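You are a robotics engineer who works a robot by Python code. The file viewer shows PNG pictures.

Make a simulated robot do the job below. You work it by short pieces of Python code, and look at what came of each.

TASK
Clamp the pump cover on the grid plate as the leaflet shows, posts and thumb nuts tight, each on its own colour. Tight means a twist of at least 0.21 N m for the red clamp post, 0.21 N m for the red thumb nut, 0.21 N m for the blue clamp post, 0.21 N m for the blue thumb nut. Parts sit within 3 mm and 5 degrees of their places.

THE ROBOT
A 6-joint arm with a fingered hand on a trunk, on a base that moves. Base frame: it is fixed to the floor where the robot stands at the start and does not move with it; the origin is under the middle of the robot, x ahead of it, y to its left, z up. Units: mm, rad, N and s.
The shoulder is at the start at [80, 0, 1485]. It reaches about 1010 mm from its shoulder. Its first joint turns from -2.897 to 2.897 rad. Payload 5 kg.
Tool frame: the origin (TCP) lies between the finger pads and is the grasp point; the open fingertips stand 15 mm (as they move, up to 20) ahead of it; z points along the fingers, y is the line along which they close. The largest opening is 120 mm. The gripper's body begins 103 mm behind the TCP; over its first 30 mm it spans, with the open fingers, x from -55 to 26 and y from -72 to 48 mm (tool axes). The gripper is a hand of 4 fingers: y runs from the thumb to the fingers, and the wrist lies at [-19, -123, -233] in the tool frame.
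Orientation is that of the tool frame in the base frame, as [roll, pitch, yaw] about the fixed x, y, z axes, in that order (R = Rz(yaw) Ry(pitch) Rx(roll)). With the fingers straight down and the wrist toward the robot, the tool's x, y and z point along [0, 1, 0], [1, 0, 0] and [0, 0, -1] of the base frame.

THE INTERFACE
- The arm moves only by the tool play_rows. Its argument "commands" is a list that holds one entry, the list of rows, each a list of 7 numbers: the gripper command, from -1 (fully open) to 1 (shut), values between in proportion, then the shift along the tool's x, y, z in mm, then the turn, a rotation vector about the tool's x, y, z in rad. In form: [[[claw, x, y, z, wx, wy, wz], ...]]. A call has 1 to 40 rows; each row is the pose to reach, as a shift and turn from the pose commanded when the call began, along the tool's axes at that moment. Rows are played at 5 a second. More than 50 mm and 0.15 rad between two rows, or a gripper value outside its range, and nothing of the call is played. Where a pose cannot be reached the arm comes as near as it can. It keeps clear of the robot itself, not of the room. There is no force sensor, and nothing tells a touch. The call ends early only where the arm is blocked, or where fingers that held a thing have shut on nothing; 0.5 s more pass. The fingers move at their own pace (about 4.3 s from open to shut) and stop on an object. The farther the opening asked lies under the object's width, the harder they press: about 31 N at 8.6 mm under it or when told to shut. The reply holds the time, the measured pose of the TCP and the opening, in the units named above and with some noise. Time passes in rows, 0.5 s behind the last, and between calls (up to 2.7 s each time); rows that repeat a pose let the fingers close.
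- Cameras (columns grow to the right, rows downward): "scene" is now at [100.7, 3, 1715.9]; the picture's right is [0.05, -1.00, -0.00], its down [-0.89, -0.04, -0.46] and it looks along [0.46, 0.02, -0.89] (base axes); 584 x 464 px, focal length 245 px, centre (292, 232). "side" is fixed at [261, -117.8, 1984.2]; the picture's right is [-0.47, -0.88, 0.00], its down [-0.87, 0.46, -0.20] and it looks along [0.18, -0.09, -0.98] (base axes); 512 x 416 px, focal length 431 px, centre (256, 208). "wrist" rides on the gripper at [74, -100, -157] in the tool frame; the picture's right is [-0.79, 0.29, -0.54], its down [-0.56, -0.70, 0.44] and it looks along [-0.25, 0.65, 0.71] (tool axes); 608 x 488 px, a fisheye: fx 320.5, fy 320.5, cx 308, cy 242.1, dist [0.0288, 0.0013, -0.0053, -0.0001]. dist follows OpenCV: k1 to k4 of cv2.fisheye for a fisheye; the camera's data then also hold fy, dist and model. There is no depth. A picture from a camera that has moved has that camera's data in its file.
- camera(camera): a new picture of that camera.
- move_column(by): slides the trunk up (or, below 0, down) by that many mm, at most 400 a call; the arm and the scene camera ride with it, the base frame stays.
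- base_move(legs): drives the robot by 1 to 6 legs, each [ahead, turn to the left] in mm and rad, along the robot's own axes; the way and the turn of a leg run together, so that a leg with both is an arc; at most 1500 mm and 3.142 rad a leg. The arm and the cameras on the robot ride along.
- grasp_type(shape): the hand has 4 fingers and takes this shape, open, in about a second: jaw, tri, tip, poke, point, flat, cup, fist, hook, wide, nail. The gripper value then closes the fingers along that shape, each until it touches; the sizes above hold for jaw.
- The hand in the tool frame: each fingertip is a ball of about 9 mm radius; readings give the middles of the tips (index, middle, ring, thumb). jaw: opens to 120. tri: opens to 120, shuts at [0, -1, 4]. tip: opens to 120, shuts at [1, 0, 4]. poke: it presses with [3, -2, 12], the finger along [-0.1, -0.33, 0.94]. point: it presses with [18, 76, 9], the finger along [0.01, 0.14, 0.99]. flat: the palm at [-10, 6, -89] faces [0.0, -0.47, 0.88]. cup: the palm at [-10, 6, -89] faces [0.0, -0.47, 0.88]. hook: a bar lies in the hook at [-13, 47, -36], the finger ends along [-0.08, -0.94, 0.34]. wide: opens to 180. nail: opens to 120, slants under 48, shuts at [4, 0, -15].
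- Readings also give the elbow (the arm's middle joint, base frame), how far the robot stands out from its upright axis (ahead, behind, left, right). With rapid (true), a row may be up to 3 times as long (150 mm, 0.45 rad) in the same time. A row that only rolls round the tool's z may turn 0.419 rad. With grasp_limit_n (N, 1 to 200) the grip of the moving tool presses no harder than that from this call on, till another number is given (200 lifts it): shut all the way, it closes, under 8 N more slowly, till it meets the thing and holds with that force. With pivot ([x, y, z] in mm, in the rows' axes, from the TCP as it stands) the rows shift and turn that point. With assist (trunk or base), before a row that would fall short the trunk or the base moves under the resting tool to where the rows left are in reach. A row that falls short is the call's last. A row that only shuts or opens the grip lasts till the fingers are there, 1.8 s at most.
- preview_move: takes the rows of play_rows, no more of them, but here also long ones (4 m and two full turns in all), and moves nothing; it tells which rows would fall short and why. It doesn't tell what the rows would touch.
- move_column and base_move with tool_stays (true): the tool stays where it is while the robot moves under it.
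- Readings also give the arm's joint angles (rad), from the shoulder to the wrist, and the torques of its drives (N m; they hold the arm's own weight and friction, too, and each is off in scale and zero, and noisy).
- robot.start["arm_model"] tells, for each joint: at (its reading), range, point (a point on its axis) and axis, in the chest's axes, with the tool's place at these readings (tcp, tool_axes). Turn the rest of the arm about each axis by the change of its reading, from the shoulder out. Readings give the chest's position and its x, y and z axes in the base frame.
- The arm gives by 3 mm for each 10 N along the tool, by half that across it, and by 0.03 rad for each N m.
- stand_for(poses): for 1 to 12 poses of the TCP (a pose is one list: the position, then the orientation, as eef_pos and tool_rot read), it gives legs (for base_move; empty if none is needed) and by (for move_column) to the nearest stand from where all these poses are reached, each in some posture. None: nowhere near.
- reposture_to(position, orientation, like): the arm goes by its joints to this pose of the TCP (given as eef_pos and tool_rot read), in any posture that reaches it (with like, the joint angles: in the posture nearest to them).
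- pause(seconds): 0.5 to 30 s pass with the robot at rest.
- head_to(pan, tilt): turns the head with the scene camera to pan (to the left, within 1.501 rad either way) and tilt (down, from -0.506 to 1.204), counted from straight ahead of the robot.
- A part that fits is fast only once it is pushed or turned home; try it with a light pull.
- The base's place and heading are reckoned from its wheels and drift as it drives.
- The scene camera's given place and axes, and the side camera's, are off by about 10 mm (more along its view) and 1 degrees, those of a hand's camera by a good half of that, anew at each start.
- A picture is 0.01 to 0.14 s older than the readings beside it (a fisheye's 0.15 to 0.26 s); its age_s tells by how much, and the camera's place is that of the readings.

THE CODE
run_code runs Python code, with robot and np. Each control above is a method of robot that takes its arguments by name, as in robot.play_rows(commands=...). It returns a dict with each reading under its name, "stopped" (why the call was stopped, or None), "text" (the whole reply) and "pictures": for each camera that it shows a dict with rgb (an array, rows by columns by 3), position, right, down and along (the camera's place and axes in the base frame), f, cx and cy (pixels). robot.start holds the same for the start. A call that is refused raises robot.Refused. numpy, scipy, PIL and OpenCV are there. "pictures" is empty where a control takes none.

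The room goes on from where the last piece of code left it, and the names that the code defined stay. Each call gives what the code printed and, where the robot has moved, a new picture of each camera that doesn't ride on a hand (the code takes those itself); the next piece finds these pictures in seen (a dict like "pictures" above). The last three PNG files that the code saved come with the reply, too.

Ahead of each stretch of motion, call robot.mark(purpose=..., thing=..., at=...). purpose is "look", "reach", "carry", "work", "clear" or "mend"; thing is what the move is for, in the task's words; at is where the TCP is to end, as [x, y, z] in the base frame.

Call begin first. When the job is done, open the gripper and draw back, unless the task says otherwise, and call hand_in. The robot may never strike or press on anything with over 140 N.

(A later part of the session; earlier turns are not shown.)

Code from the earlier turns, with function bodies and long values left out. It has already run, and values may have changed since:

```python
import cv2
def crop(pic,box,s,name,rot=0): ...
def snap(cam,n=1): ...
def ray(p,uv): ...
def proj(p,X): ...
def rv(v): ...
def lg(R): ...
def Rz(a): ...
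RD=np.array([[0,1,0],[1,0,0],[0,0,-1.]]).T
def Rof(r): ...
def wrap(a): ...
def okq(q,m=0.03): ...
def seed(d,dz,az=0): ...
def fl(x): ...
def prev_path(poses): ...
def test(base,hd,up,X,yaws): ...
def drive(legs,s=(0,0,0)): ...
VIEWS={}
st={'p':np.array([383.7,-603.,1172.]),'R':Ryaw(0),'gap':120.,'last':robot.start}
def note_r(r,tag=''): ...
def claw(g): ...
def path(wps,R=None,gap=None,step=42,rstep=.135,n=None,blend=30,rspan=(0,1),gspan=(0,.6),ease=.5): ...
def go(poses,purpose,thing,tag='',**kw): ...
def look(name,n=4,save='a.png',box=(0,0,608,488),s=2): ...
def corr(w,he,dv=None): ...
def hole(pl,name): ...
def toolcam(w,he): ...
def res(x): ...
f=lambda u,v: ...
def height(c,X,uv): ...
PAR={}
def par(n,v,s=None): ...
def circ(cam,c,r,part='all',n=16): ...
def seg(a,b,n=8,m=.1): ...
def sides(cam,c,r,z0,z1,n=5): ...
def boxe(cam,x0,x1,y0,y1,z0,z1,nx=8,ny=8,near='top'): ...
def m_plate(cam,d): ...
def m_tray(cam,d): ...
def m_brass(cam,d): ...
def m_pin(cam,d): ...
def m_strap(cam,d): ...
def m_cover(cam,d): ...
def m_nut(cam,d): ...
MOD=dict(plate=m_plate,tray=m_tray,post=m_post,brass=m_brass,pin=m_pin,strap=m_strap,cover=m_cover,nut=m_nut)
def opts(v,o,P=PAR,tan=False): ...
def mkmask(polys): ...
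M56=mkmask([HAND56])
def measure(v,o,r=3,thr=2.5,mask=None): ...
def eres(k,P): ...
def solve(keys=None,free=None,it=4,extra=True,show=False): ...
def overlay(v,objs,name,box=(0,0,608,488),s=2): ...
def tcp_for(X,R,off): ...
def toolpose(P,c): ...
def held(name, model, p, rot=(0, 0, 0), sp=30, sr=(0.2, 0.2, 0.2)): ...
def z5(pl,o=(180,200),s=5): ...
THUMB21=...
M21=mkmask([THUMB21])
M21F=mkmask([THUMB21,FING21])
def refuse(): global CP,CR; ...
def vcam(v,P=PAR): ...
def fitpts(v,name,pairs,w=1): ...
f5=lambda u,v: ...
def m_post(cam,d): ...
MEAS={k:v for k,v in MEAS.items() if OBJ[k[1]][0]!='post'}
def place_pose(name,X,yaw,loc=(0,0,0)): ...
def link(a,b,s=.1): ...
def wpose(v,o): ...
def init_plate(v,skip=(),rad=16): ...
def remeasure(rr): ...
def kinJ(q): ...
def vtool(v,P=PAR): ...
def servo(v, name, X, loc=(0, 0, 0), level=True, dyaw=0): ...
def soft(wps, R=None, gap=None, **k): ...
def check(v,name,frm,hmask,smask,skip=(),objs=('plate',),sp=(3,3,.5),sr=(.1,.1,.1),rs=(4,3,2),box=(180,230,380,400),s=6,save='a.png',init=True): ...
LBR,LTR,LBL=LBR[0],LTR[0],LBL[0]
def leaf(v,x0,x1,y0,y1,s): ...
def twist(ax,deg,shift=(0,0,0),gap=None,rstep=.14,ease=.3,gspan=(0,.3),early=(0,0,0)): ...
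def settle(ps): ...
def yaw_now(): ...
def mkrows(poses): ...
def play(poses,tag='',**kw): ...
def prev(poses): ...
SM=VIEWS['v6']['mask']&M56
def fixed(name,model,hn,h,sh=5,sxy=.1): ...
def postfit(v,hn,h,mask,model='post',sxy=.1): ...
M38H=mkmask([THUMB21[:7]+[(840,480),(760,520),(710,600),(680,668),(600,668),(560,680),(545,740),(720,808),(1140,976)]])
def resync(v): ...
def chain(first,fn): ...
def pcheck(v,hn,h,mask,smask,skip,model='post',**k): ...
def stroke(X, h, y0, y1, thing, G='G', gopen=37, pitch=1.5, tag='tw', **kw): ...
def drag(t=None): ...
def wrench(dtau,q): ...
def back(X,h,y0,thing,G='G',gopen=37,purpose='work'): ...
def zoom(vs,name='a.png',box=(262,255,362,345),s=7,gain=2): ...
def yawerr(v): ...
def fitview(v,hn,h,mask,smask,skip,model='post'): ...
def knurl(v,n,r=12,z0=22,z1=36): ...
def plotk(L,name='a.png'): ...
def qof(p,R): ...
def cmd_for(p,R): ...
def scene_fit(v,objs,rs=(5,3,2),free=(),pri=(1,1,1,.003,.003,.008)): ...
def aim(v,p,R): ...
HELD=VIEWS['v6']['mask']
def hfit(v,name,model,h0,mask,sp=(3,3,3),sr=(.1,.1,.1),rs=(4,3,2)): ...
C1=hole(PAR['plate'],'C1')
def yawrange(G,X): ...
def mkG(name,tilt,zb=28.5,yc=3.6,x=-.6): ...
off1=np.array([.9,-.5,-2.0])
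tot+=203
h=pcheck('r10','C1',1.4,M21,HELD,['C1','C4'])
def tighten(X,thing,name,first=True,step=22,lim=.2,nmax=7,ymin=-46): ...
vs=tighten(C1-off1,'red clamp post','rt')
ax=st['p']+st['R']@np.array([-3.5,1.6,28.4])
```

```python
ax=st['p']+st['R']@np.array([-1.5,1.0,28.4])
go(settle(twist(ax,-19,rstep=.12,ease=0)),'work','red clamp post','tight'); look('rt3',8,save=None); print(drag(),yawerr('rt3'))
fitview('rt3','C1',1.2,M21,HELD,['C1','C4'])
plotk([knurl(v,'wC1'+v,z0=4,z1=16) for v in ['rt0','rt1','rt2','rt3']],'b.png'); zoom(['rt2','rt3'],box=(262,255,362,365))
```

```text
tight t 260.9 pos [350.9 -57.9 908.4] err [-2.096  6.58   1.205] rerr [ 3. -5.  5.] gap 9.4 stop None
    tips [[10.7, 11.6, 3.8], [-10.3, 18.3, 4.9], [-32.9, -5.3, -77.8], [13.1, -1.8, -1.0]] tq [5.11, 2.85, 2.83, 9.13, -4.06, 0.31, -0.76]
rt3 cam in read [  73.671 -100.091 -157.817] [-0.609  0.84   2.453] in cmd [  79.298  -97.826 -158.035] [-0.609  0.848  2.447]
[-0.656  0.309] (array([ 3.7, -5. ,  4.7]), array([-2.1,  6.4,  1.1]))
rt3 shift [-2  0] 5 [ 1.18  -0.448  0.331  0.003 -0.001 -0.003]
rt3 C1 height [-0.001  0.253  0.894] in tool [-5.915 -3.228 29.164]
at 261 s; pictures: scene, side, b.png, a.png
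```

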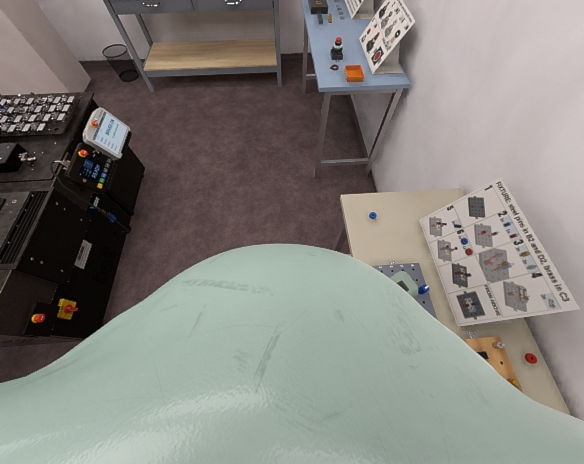

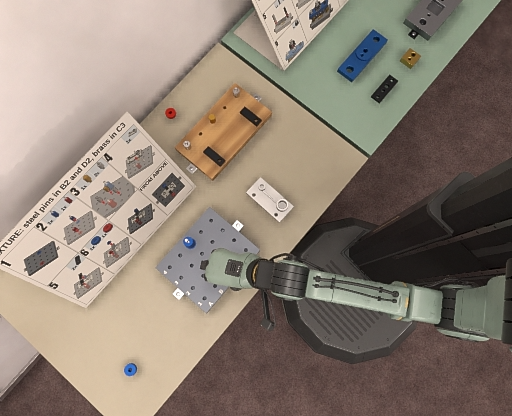

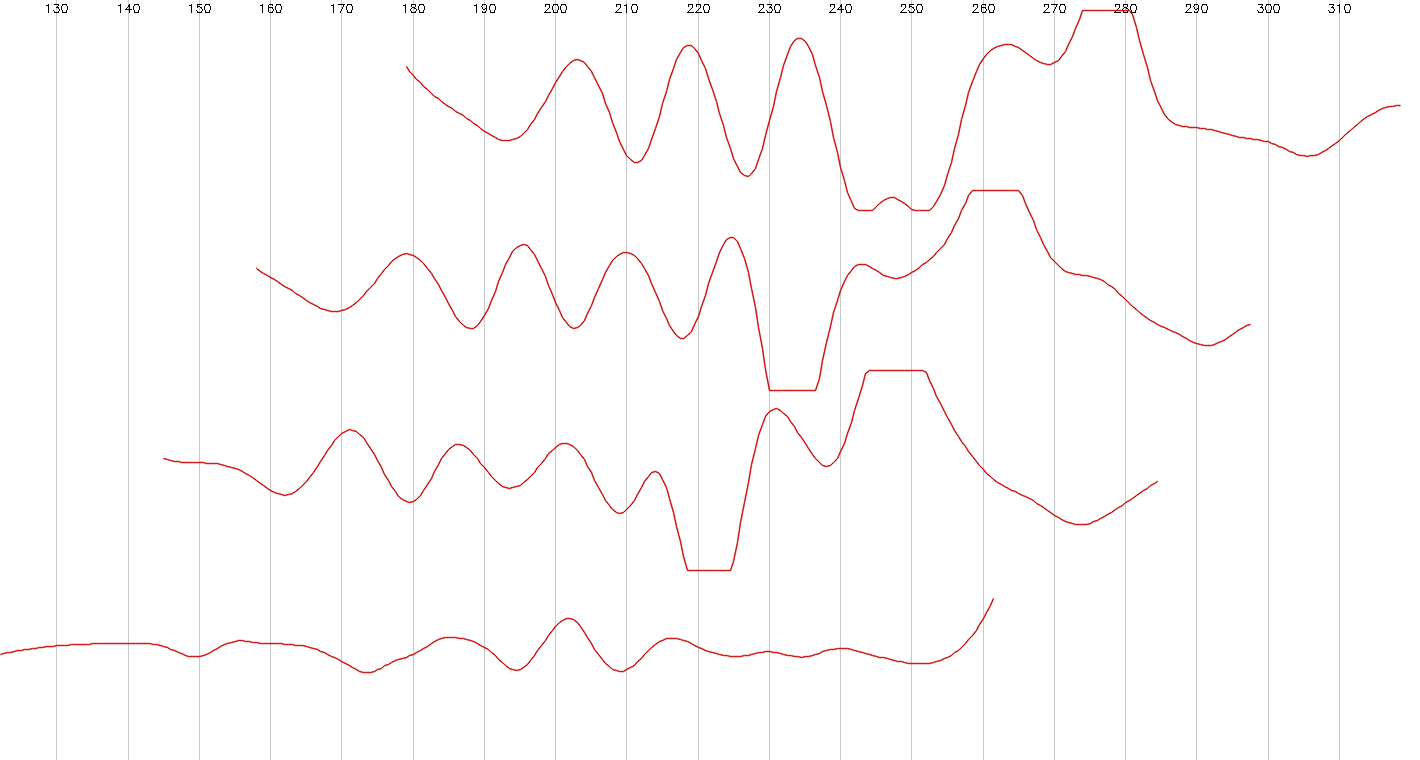

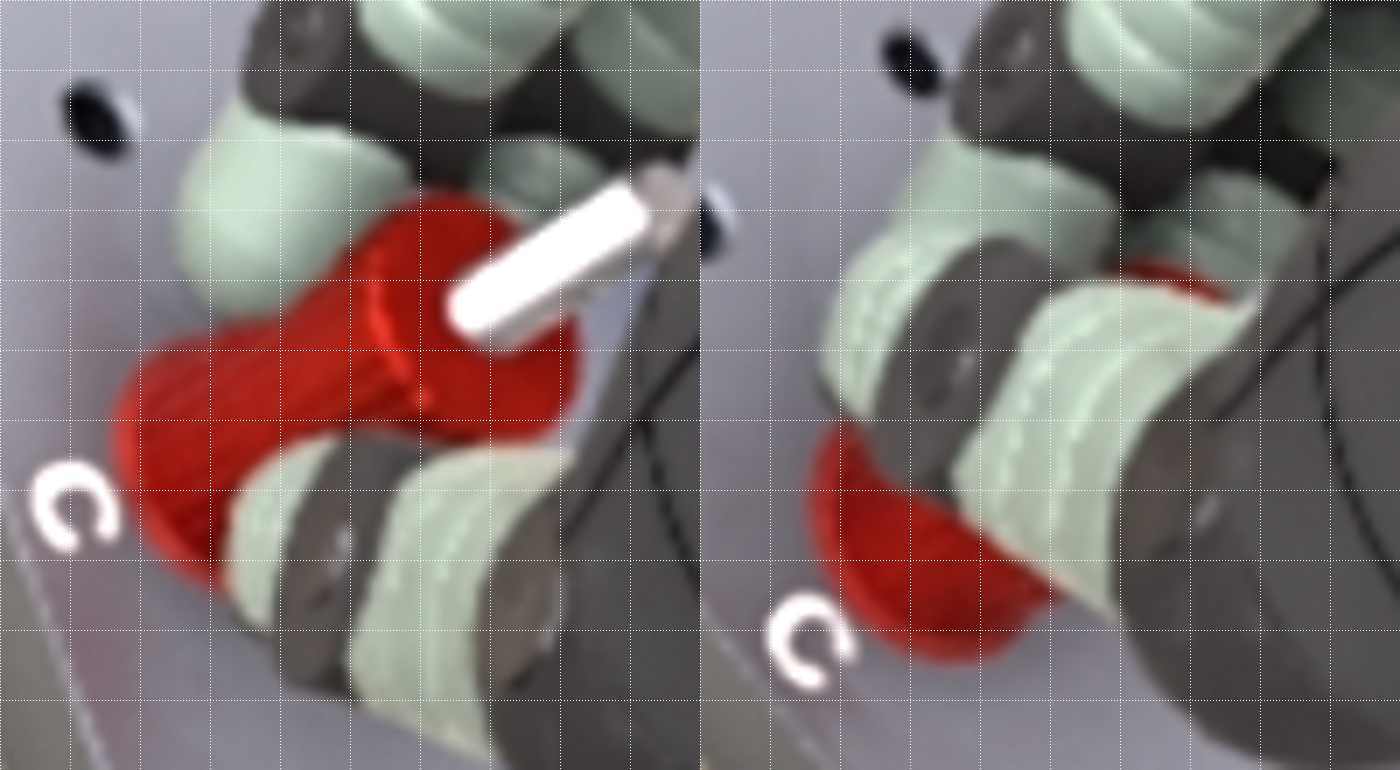

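```python
for k in [k for k in MEAS if k[0] in ('r5','r6','r7','r8','r9','r10','rt0','rt2','rt3') or k[1] in('hr4',)]: MEAS.pop(k)
refuse(); solve(it=3,show=['he','intr','plate','tz','table','brass','pin1','pin2','D_pin','D_brass','D_nut','D_strap','s1','s2','cover','D_post','hr2'])
tc=toolcam(VIEWS['v1'],PAR['he'])
def onx(uv,x):
    o,d=ray(tc,np.array(uv)/2-PAR['intr'][1:3]); return o+d*(x-o[0])/d[0]
for n,uv,x in [('tip',(624,524),12),('dip',(636,470),21),('pip',(688,412),24),('mcp',(810,380),26),('thumb ip',(583,735),10),('thumb mp',(665,715),14)]: print(n,onx(uv,x))
mkG('GP',.08,zb=20,yc=3)
for hn in ('C3','B2','D2'): print(hn,[yawrange('GP',hole(PAR['plate'],hn)+[0,0,h]) for h in (0,20,60)])
sc=snap('scene',3); crop(sc,(380,240,480,340),8,'a.png'); sd=snap('side',3); crop(sd,(170,210,310,340),7,'b.png')
```

```text
med res px 0.1911340142512703
  D_brass [ 8.005 26.277] +- [0.047 0.241]
  D_nut [14.485  9.453] +- [0.07 0.23]
  D_pin [ 8.802 24.371] +- [0.031 0.106]
  D_post [12.219 40.542  3.536 25.194 11.849  2.991] +- [0.023 0.109 0.038 0.093 0.032 0.053]
  D_strap [ 9.874 51.872 10.878  9.217] +- [2.121 2.121 0.038 0.145]
  brass [ 741.759 -218.809] +- [0.715 0.546]
  cover [ 476.82  -256.1    867.069    0.35 ] +- [0.633 0.549 1.085 0.002]
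  he [-2.779 -3.779 -5.15  -0.008  0.005 -0.013] +- [0.409 0.582 0.475 0.002 0.002 0.005]
  hr2 [-1.169  0.698 29.17  -0.005  0.089  0.   ] +- [0.473 0.537 0.97  0.007 0.007 0.1  ]
  intr [-0.222  1.293  0.491 -0.    -0.    -0.003  0.     0.004  0.001  0.002  0.   ] +- [0.3   0.556 0.517 0.    0.001 0.002 0.001 0.002 0.005 0.001 0.001]
  pin1 [ 704.827 -126.155] +- [0.677 0.544]
  pin2 [ 779.91  -311.442] +- [0.78  0.617]
  plate [410.776 -40.406 875.914   0.385] +- [0.599 0.559 0.938 0.001]
  s1 [ 627.265 -184.767    0.388] +- [2.065 0.958 0.002]
  s2 [ 683.63  -323.953    0.386] +- [2.087 0.98  0.003]
  table [861.826] +- [1.096]
  tz [881.522] +- [1.018]
tip [12.    35.423  3.05 ]
dip [ 21.     46.001 -11.384]
pip [ 24.     49.9   -41.987]
mcp [ 26.     12.46  -99.659]
thumb ip [ 10.    -47.341 -18.282]
thumb mp [ 14.    -50.545 -58.967]
C3 [(-65, 190, 52), (-60, 170, 47), (-45, 150, 40)]
B2 [(-55, 185, 49), (-50, 165, 44), (-35, 150, 38)]
D2 [(-55, 155, 43), (-50, 150, 41), (-40, 135, 36)]
at 261 s; pictures: a.png, b.png
```

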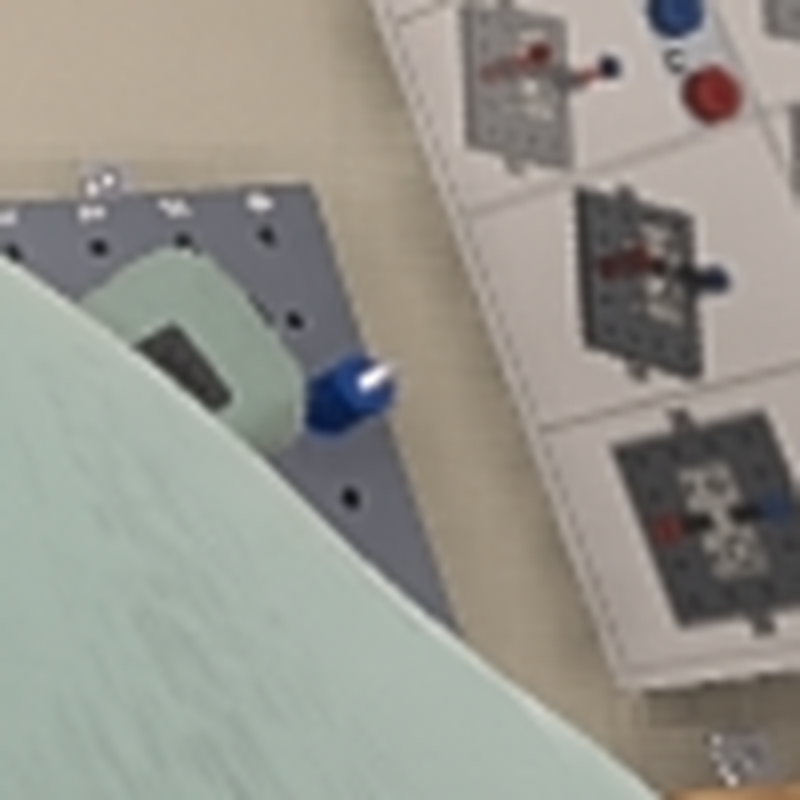

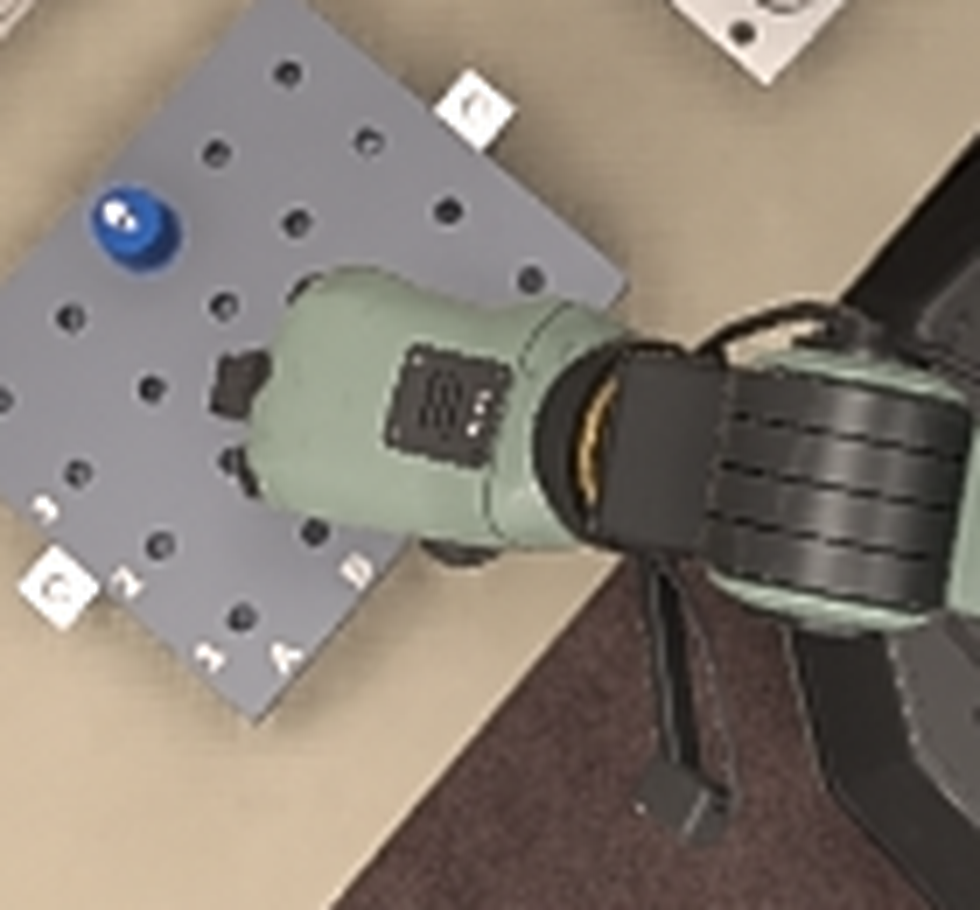

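```python
mkG('GP',.06,zb=20.5,yc=2.7,x=-.4)
p,R=cmd_for(*place_pose('GP',np.r_[PAR['brass'],PAR['tz']+42],22.5))
top=st['p']+[0,0,68]
ps=chain([(st['p'],st['R'],42)],lambda:soft([top,p+[-60,26,28],p],R,34,blend=16,rspan=(.15,1),gspan=(.5,1),ease=.6))
go(ps,'reach','brass pin','hov')
M34=mkmask([THUMB21[:7]+[(840,480),(760,520),(710,600),(680,655),(600,655),(560,670),(545,740),(720,808),(1140,976)]]); SM34=M34&M56&M21F
look('b1')['mask']=SM34; resync('b1')
scene_fit('b1',['tray','s1','s2','pin1','pin2','rpost_h','rnut','brass'])
overlay('b1',['tray','s1','s2','pin1','pin2','rpost_h','rnut','brass'],'a.png',(40,180,420,488),3.5)
```

```text
hov t 265.3 pos [ 741.1 -220.   947.5] err [ 1.31  -0.811  1.502] rerr [-6. -2.  4.] gap 33.6 stop None
    tips [[11.3, 26.4, 5.0], [-11.3, 25.8, 5.9], [-33.6, -8.4, -64.9], [-0.2, -27.4, 3.6]] tq [0.04, 15.9, 1.44, 9.11, 0.29, 1.2, -0.34]
b1 cam in read [  75.016  -99.071 -156.637] [-0.61   0.84   2.455] in cmd [  74.299  -98.287 -157.702] [-0.614  0.837  2.449]
b1 d [-0.283 -0.012  0.361  0.004  0.002  0.006] true-cmd [-1.103 -0.464 -1.786] [0.005 0.004 0.004] res {'tray': 0.06, 's1': 0.13, 's2': 0.05, 'pin1': 0.18, 'rpost_h': 0.36, 'rnut': 0.11, 'brass': 0.31}
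at 265 s; pictures: scene, side, a.png
```

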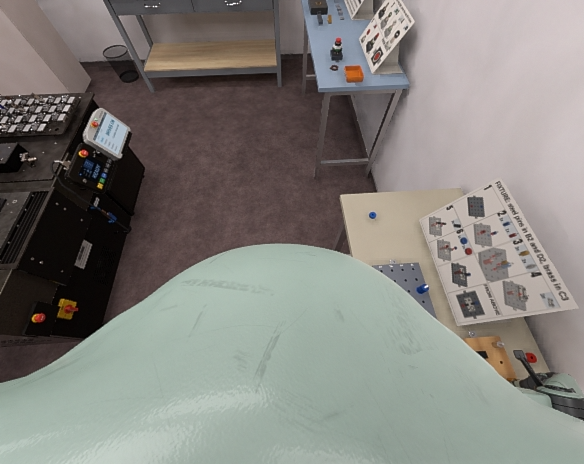

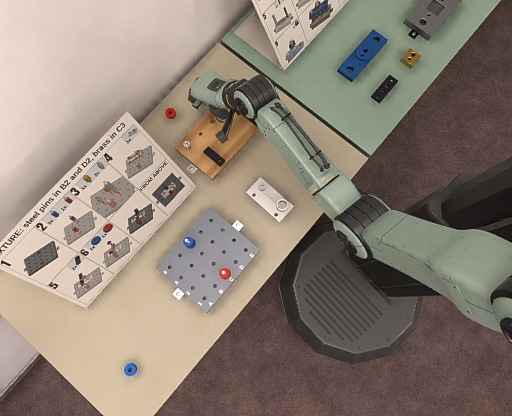

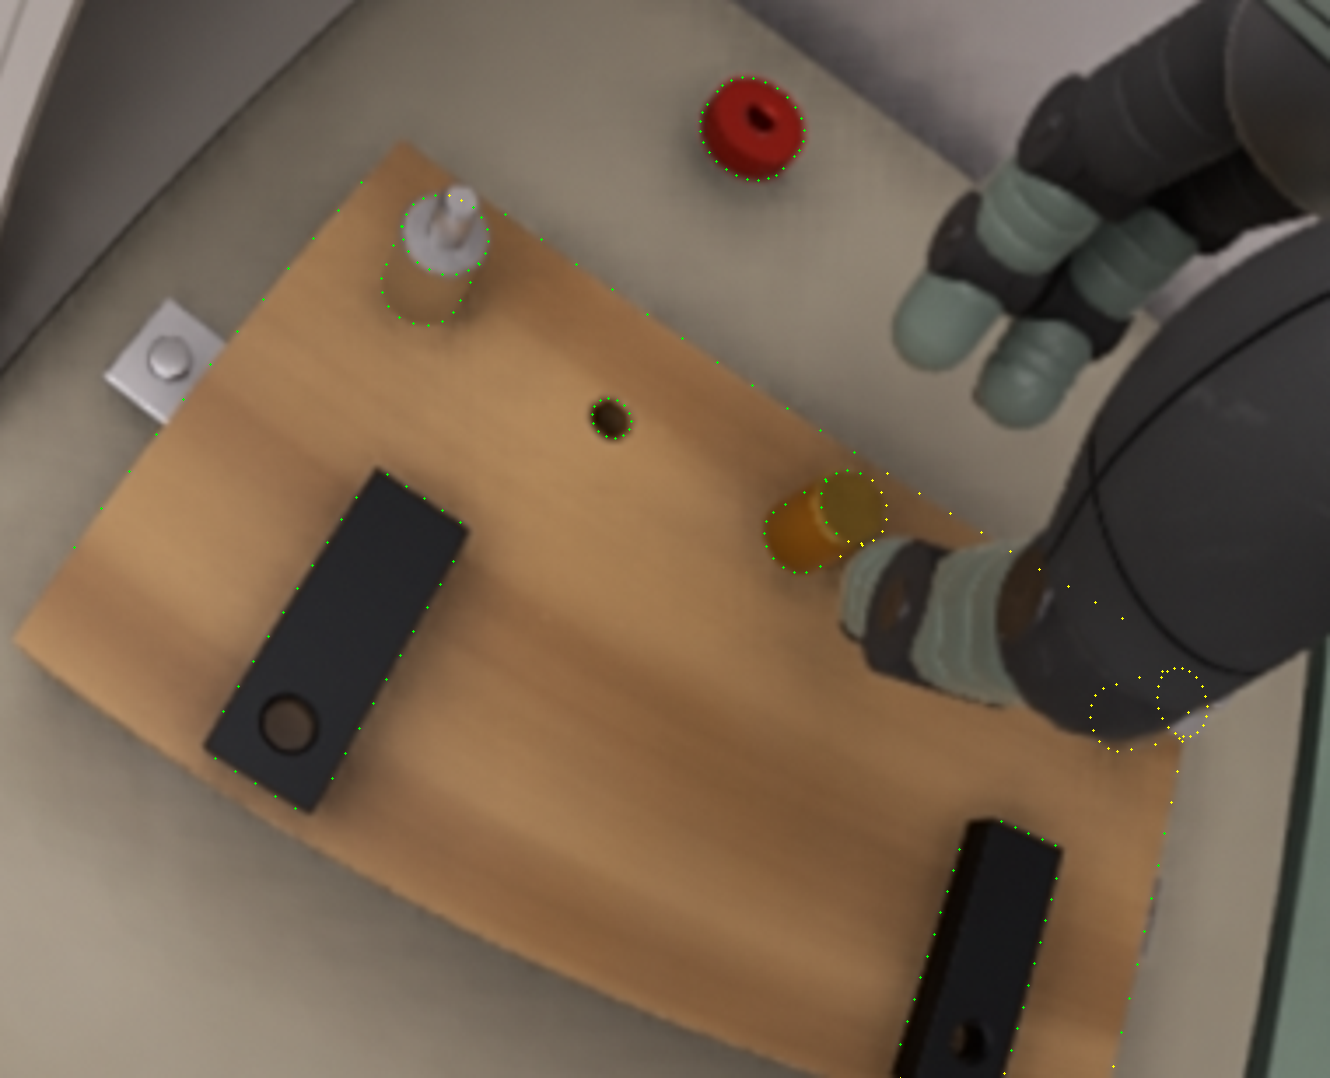

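```python
mkG('GP',.06,zb=18,yc=2.7,x=-.4)
p,R=aim('b1',*place_pose('GP',np.r_[PAR['brass'],PAR['tz']],22.5)); print(p-st['p'])
ps=path([p],R,24,step=20,gspan=(0,1))+[(p,R,0)]
go(ps,'reach','brass pin','grip',grasp_limit_n=12)
look('b2',box=(220,230,380,380),s=7);
```

```text
[ -1.053   0.373 -45.75 ]
grip t 267.7 pos [ 739.7 -219.3  901.2] err [-0.359 -0.129  0.059] rerr [-1. -0. -3.] gap 10.0 stop None
    tips [[10.6, 13.1, 4.4], [-10.5, 13.0, 3.4], [-33.1, -8.0, -70.8], [0.4, -15.0, 3.5]] tq [-1.3, 17.07, 3.16, 9.78, 0.57, 1.03, -0.3]
b2 cam in read [  73.969  -98.717 -158.525] [-0.609  0.835  2.454] in cmd [  74.46   -98.869 -158.526] [-0.612  0.834  2.456]
at 268 s; pictures: scene, side, a.png
```

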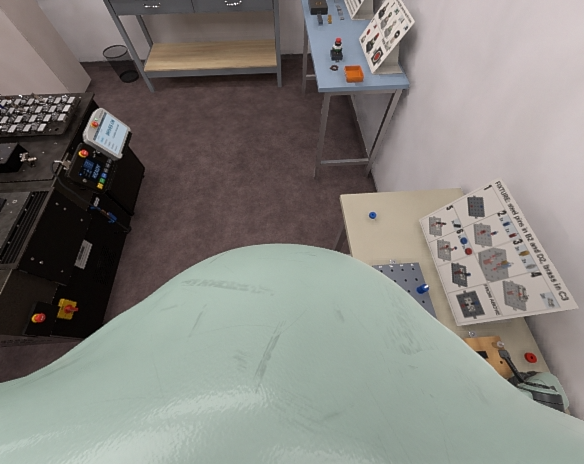

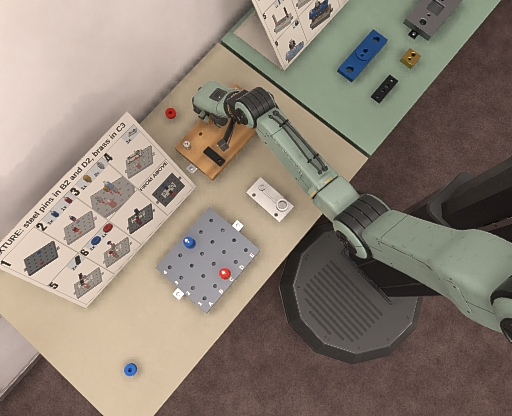

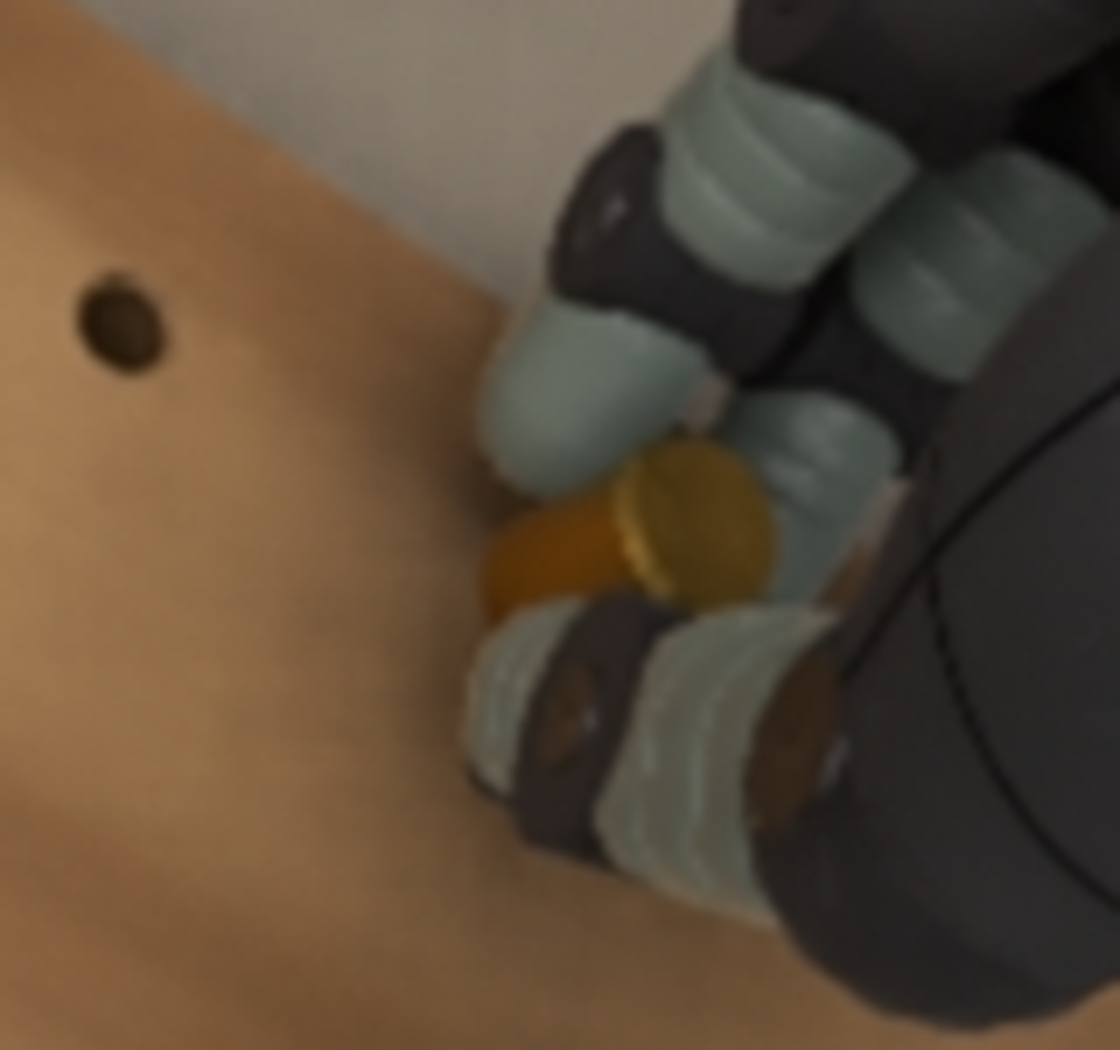

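```python
z7=lambda pl:z5(pl,(220,230),7)
TH10=THUMB21[:7]+z7([(1110,215),(960,380),(900,490),(835,610),(700,605),(640,588),(520,600),(460,700),(480,800),(600,875),(790,940),(900,1020),(1050,1030)])+THUMB21[-4:]
FI10=[(815,325),(700,385)]+z7([(735,0),(660,120),(560,180),(475,400),(500,490),(475,560),(480,640),(900,700),(1110,215)])
M10=mkmask([TH10]); S10=mkmask([TH10,FI10])
MOD['brass']=lambda cam,d:[circ(cam,(0,0,0),d[0],'near',28),circ(cam,(0,0,d[1]),d[0],'far',28)]+sides(cam,(0,0),d[0],0,d[1],7)
PAR['D_brass']=np.array([8,25.5])
for k in [k for k in MEAS if k[1]=='brass']: measure(*k,2)
VIEWS['b2']['mask']=S10; TR=['tray','s1','s2','pin1','pin2','rpost_h','rnut']; scene_fit('b2',TR)
solve([k for k in MEAS if k[1]=='brass'],['brass','D_brass'],show=True,extra=False)
def seat_in_tool(v,X,yaw=0):
    p,R=vtool(v); w=lg(RD@R.T@Rz(np.arctan2(R[1,1],R[0,1]))); return np.r_[R.T@(np.array(X)-p),w[:2],yaw]
h0=seat_in_tool('b2',np.r_[PAR['brass'],PAR['tz']]); print(h0)
hfit('b2','hp2','brass',h0,M10,sp=(1,1,.2),sr=(.03,.03,.01),rs=(3,2)); print(PAR['brass'],PAR['tz'])
overlay('b2',['hp2']+TR,'b.png',(220,230,380,380),6)
C3=hole(PAR['plate'],'C3'); PU=Rz(PAR['plate'][3])
p,R=cmd_for(*place_pose('hp2',C3+[0,0,17],-50))
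ps=soft([st['p']+[0,0,45],p+PU@[0,-130,26],p+PU@[-3,-30,8],p],R,blend=40,rspan=(.15,.9),ease=.6); print(len(ps))
go(ps,'carry','brass pin','near')
def postmask(v,base,items=(('C1',14,66),('C4',14,66))):
    m=base.copy(); c=vcam(v); a=np.linspace(0,2*np.pi,16)
    for hn,r,h in items:
        X=np.vstack([hole(PAR['plate'],hn)+np.c_[r*np.cos(a),r*np.sin(a),0*a+z] for z in (0,h/2,h)])
        H=cv2.convexHull(np.int32(proj(c,X))); cv2.fillConvexPoly(m,H,0); cv2.polylines(m,[H],True,0,4)
    VIEWS[v]['mask']=m
def platefit(v,base,items=(('C1',14,66),('C4',14,66))):
    vtool(v); postmask(v,base,items); init_plate(v,[i[0] for i in items],rad=8); scene_fit(v,['plate'],rs=(3,2),pri=(1,1,1,.003,.003,.015))
look('b3',save=None); platefit('b3',S10)
hfit('b3','hp3','brass',PAR['hp2'],M10,sp=(2,2,.2),sr=(.05,.05,.01),rs=(3,2)); servo('b3','hp3',C3,(0,0,-10))
overlay('b3',['hp3','plate'],'a.png',(160,200,400,420),5)
```

```text
b2 d [ 0.804 -0.041  0.058  0.001 -0.002 -0.   ] true-cmd [-0.416 -0.722 -1.813] [-0.001  0.001 -0.005] res {'tray': 0.1, 's1': 0.19, 's2': 0.1, 'pin1': 0.21, 'pin2': 0.42, 'rpost_h': 0.75, 'rnut': 0.17}
med res px 0.24120842218851435
  D_brass [ 8.428 24.41 ] +- [0.048 0.255]
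  brass [ 742.237 -218.741] +- [0.083 0.037]
[ 0.113  1.749 17.946  0.002  0.061  0.   ]
hp2 [ 0.193  1.813 17.938 -0.002  0.065 -0.   ] world [ 742.266 -218.643  881.533] [0.003 0.005 1.   ] res 0.14575115575254916
[ 742.237 -218.741] [881.522]
18
near t 271.5 pos [427.2 -29.9 912.1] err [-0.797  0.411 -0.462] rerr [-2. -2. -1.] gap 9.9 stop None
    tips [[10.9, 11.9, 5.2], [-12.5, 11.5, 4.2], [-34.0, -4.2, -78.6], [-0.6, -13.6, 3.1]] tq [0.03, 14.03, 2.06, 7.83, -1.54, -0.2, -0.38]
b3 cam in read [  75.608  -99.174 -157.833] [-0.608  0.839  2.453] in cmd [  75.316 -100.346 -157.199] [-0.61   0.842  2.453]
b3 shift [-3  3] 7 [ 0.389 -1.12   5.139 -0.     0.001 -0.002]
b3 d [ 0.268 -2.93   1.376  0.001  0.    -0.006] true-cmd [-0.535 -2.549 -0.981] [-0.001 -0.001 -0.005] res {'plate': 0.31}
hp3 [-0.66   0.892 17.93  -0.013  0.097 -0.   ] world [428.313 -34.859 893.749] [ 0.028 -0.016  0.999] res 0.16727146513903246
part at [428.031 -34.694 883.754] to go [ 1.282  1.797 -7.84 ] axis [ 0.028 -0.016  0.999]
at 272 s; pictures: scene, side, b.png, a.png
```

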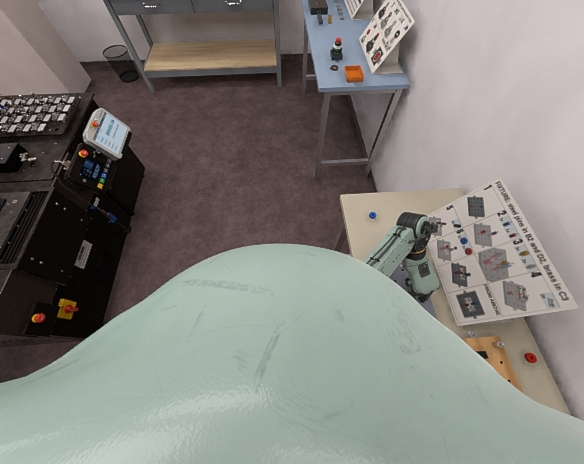

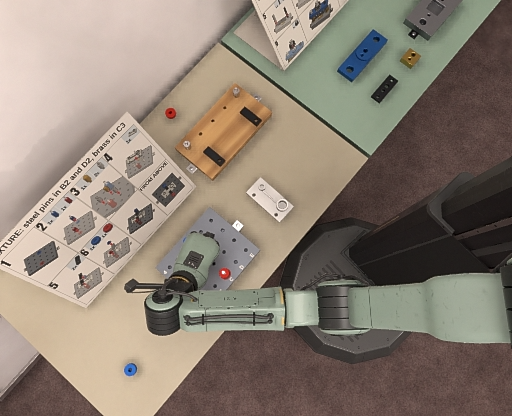

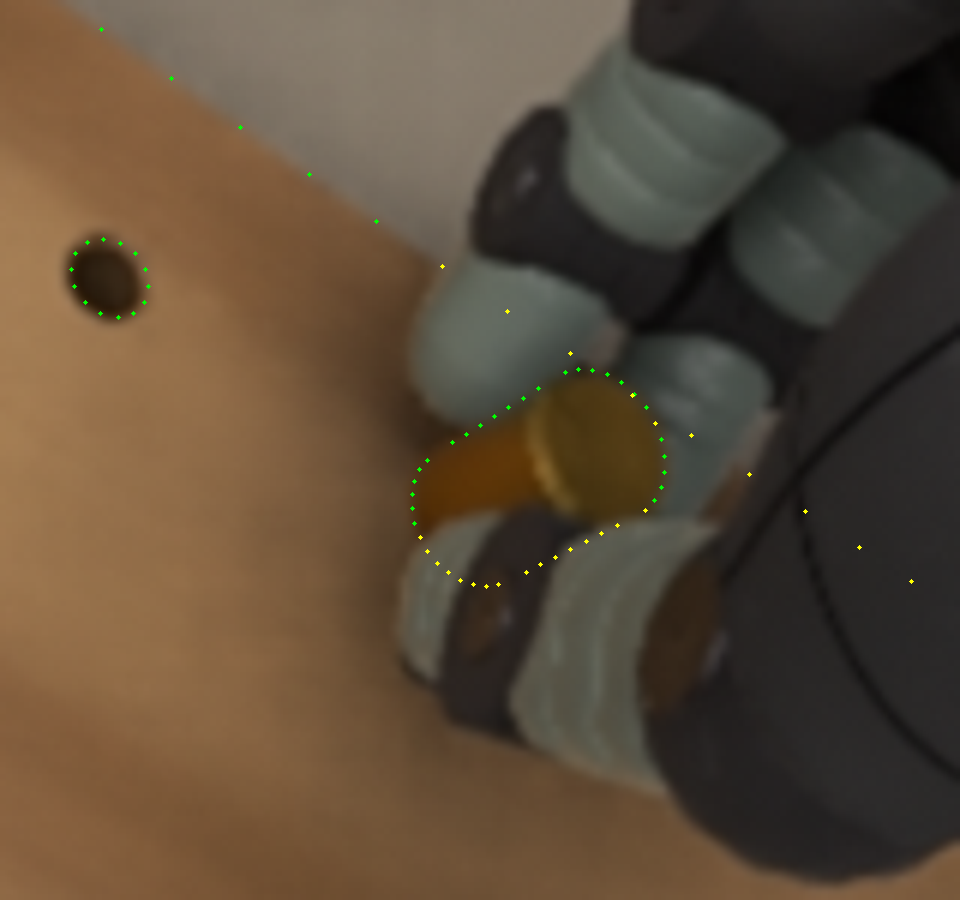

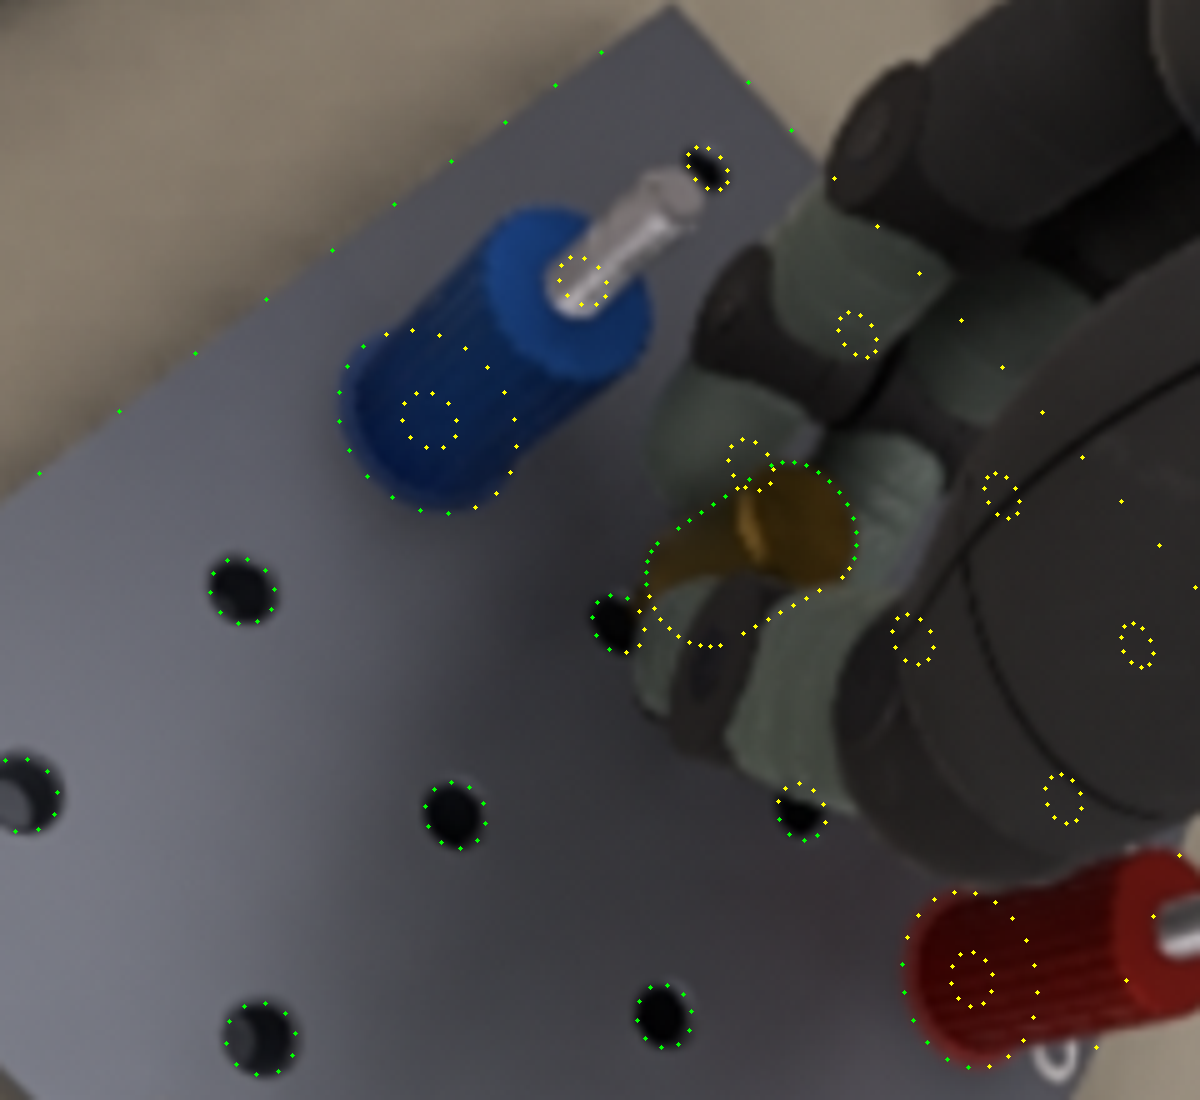

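```python
p,R=servo('b3','hp3',C3+[0,-2,5.3],(0,0,-10))
go(soft([p],R,n=1),'carry','brass pin','near2')
look('b4',save=None); platefit('b4',S10)
hfit('b4','hp4','brass',PAR['hp2'],M10,sp=(2,2,.2),sr=(.05,.05,.01),rs=(3,2)); servo('b4','hp4',C3,(0,0,-10))
overlay('b4',['hp4','plate'],'a.png',(240,260,360,370),9)
```

```text
part at [428.031 -34.694 883.754] to go [ 1.282 -0.203 -2.54 ] axis [ 0.028 -0.016  0.999]
near2 t 272.1 pos [427.5 -30.3 910.1] err [-0.997 -0.243  0.139] rerr [5. 5. 1.] gap 9.9 stop None
    tips [[10.9, 11.9, 5.2], [-12.5, 11.5, 4.2], [-34.0, -4.2, -78.6], [-0.6, -13.6, 3.1]] tq [0.16, 14.01, 1.58, 7.33, -1.88, -0.19, -0.42]
b4 cam in read [  75.561 -100.461 -158.139] [-0.608  0.839  2.454] in cmd [  74.654  -99.822 -159.006] [-0.606  0.83   2.454]
b4 shift [-1  1] 7 [ 0.331  1.282  5.128  0.     0.002 -0.002]
b4 d [-0.059 -1.041  0.562  0.001  0.002 -0.005] true-cmd [-1.524 -0.824 -1.1  ] [ 0.006  0.008 -0.002] res {'plate': 0.34}
hp4 [-0.452  1.419 17.935 -0.005  0.066 -0.   ] world [428.676 -33.313 891.111] [-0.018  0.012  1.   ] res 0.10216849752071158
part at [428.859 -33.429 881.113] to go [ 0.454  0.532 -5.199] axis [-0.018  0.012  1.   ]
at 272 s; pictures: scene, side, a.png
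```

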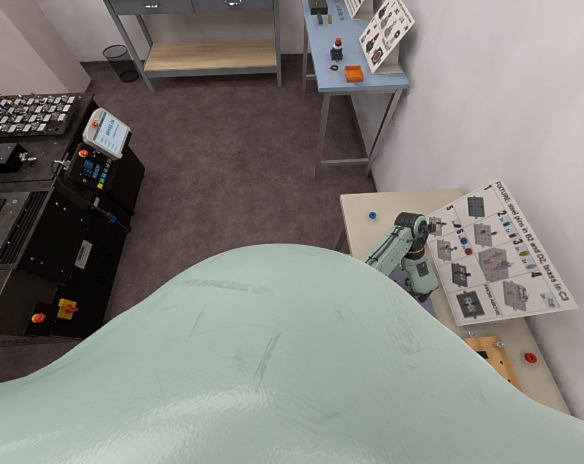

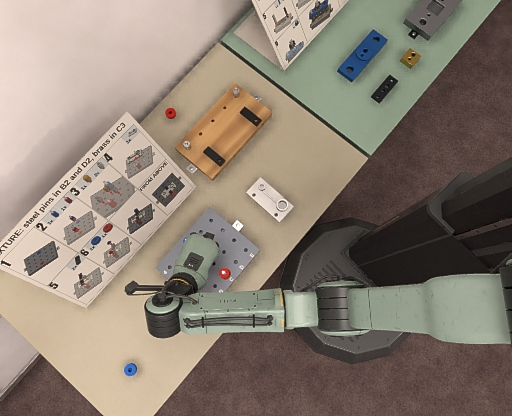

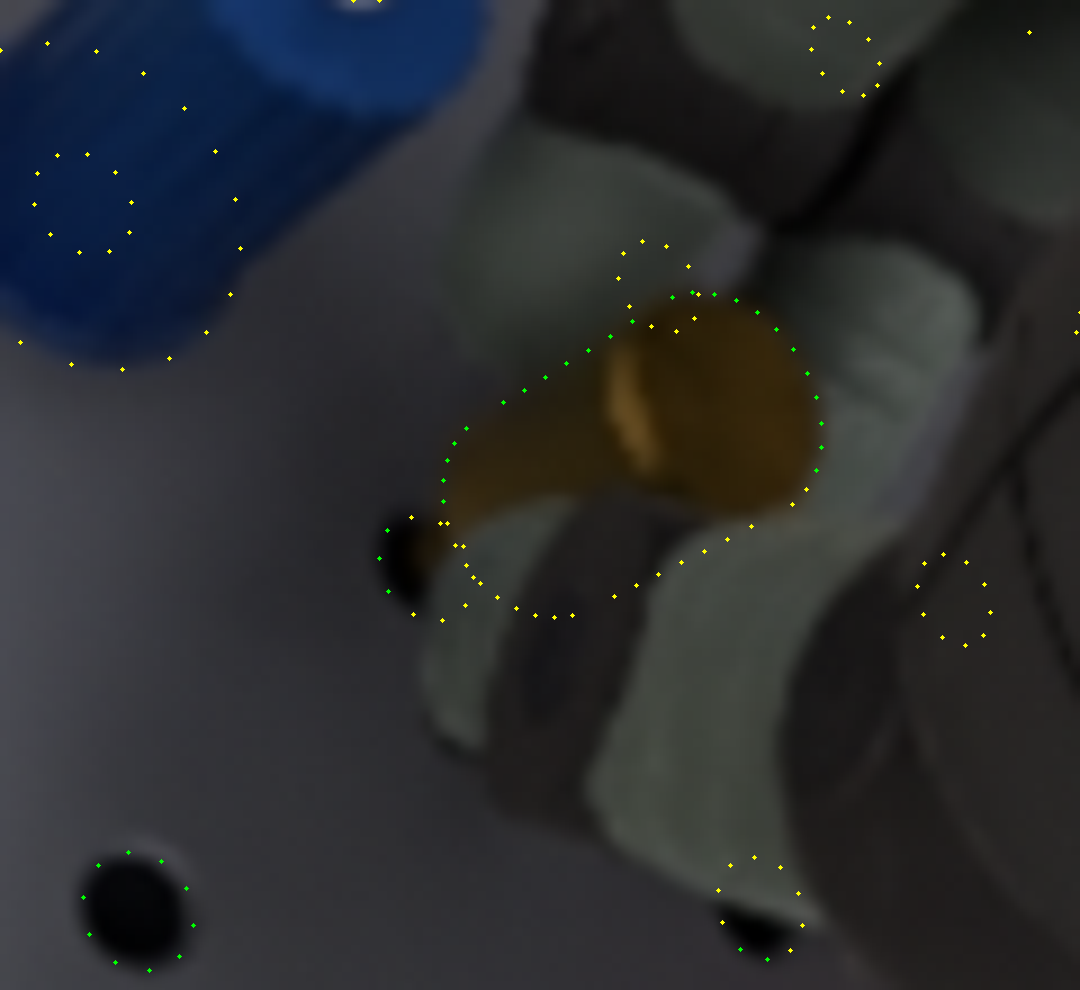

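```python
def insert(v,name,X,loc,depths,thing,level=.5,**kw):
    p1,R1=servo(v,name,X,loc,level=True); p0,R0=servo(v,name,X,loc,level=False)
    p=p0+(p1-p0)*level; R=rv(lg(R1@R0.T)*level)@R0
    return go([(p+[0,0,d],R,st['gap']) for d in depths],'carry',thing,'ins',**kw)
insert('b4','hp4',C3+[0,-.2,0],(0,0,-10),(3.5,1,-2,-5.5,-9,-10.6,-10.8),'brass pin')
look('b5',save=None); platefit('b5',S10)
hfit('b5','hp5','brass',PAR['hp4'],M10,sp=(2,2,.5),sr=(.05,.05,.01),rs=(3,2)); print(C3)
postfit('b5','C3',1,M10,'brass')
overlay('b5',['hp5','plate'],'a.png',(240,260,360,370),9)
```

```text
part at [428.859 -33.429 881.113] to go [ 0.454  0.332 -5.199] axis [-0.018  0.012  1.   ]
part at [428.859 -33.429 881.113] to go [ 0.454  0.332 -5.199] axis [-0.018  0.012  1.   ]
ins t 273.7 pos [430.  -30.6 894.9] err [ 0.794 -0.714  0.909] rerr [-1. -4.  1.] gap 9.9 stop None
    tips [[10.9, 11.9, 5.2], [-12.5, 11.5, 4.2], [-34.0, -4.2, -78.6], [-0.2, -14.6, 3.2]] tq [1.4, 14.76, 3.02, 9.06, -1.66, -0.08, -0.31]
b5 cam in read [  73.966 -100.003 -157.717] [-0.608  0.838  2.454] in cmd [  73.63   -99.417 -158.416] [-0.606  0.843  2.453]
b5 shift [-1  0] 7 [-0.208  1.926  4.422 -0.001  0.001  0.001]
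b5 d [-0.557 -0.032  1.488  0.001  0.    -0.005] true-cmd [-0.791 -0.985  0.336] [ 0.    -0.002 -0.003] res {'plate': 0.39}
hp5 [-0.145  2.048 17.9    0.001  0.037 -0.   ] world [430.767 -33.585 876.671] [-0.042  0.03   0.999] res 0.23271815330865564
[429.313 -32.897 875.914]
b5 C3 height [0.169 0.024 0.937] in tool [-0.675  0.701 17.596]
at 274 s; pictures: scene, side, a.png
```

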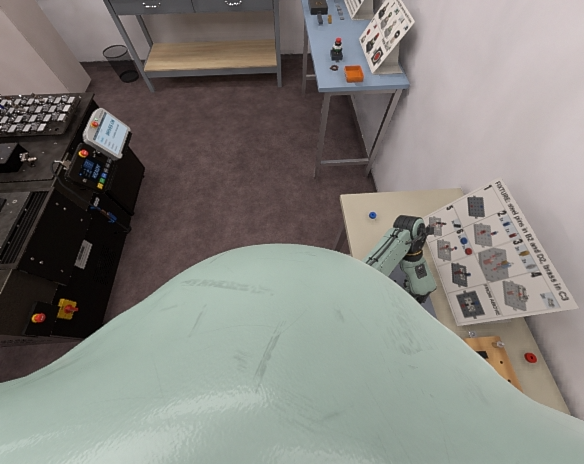

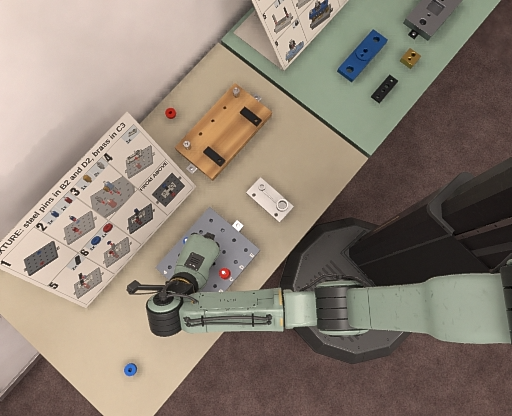

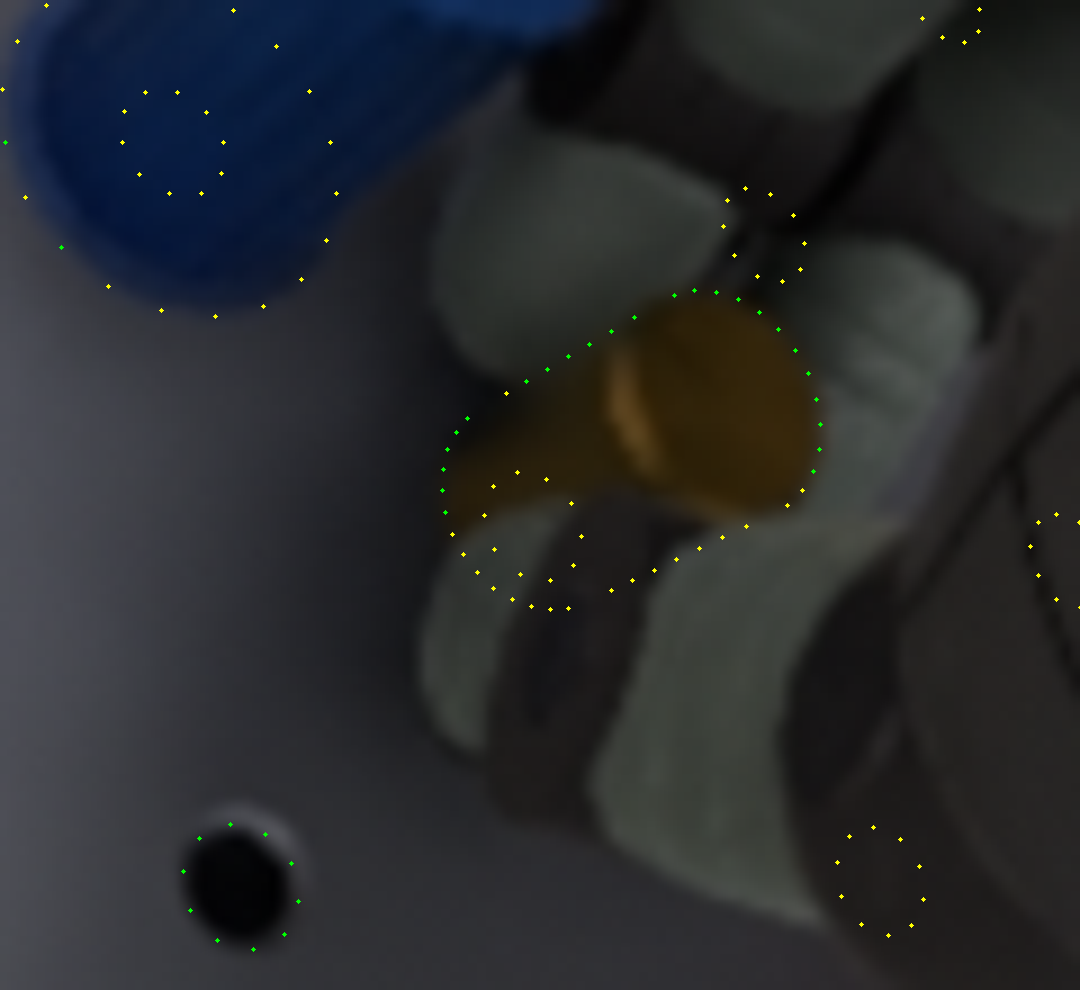

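```python
def UV(u,v,z): return PU@np.array([u,v,z],float)
print(PU.T@st['p'],PU.T@np.r_[PAR['pin1'],0],PU.T@LBR,PU.T@LTR)
p,R=cmd_for(*place_pose('GP',np.r_[PAR['pin1'],PAR['tz']+46],22.5))
ps=chain([(st['p'],st['R'],23)],lambda:soft([st['p']+[0,0,36],st['p']+UV(-4,-70,52),p+UV(-95,0,8),p],R,34,blend=30,rspan=(.22,1),gspan=(.5,1),ease=.9,rstep=.145)); print(len(ps))
go(ps,'reach','steel pin','hov')
look('p1',save=None)['mask']=SM34; resync('p1')
T1=['tray','s1','s2','pin2','bpost_h','rnut']; scene_fit('p1',T1+['pin1'])
overlay('p1',T1+['pin1'],'a.png',(140,220,440,488),4)
```

```text
[ 386.589 -188.837  893.991] [ 605.906 -381.541    0.   ] [ 523.127 -316.537  862.668] [ 667.08  -316.642 1123.872]
19
hov t 278.6 pos [ 702.8 -126.6  947.1] err [-0.066 -0.011 -0.413] rerr [-2.  5. -9.] gap 33.8 stop None
    tips [[11.1, 25.1, 4.8], [-11.6, 25.8, 5.2], [-33.0, -7.2, -65.5], [-0.2, -26.5, 2.7]] tq [-0.6, 16.46, 1.73, 9.95, 0.19, 1.32, -0.23]
p1 cam in read [  74.366 -100.276 -159.322] [-0.609  0.839  2.451] in cmd [  75.36   -98.82  -159.417] [-0.613  0.83   2.46 ]
p1 d [-0.108 -0.947 -0.26   0.001 -0.003 -0.004] true-cmd [-0.941 -1.33  -2.421] [ 0.001 -0.001 -0.005] res {'tray': 0.23, 's1': 0.12, 's2': 0.12, 'pin1': 0.24}
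at 279 s; pictures: scene, side, a.png
```

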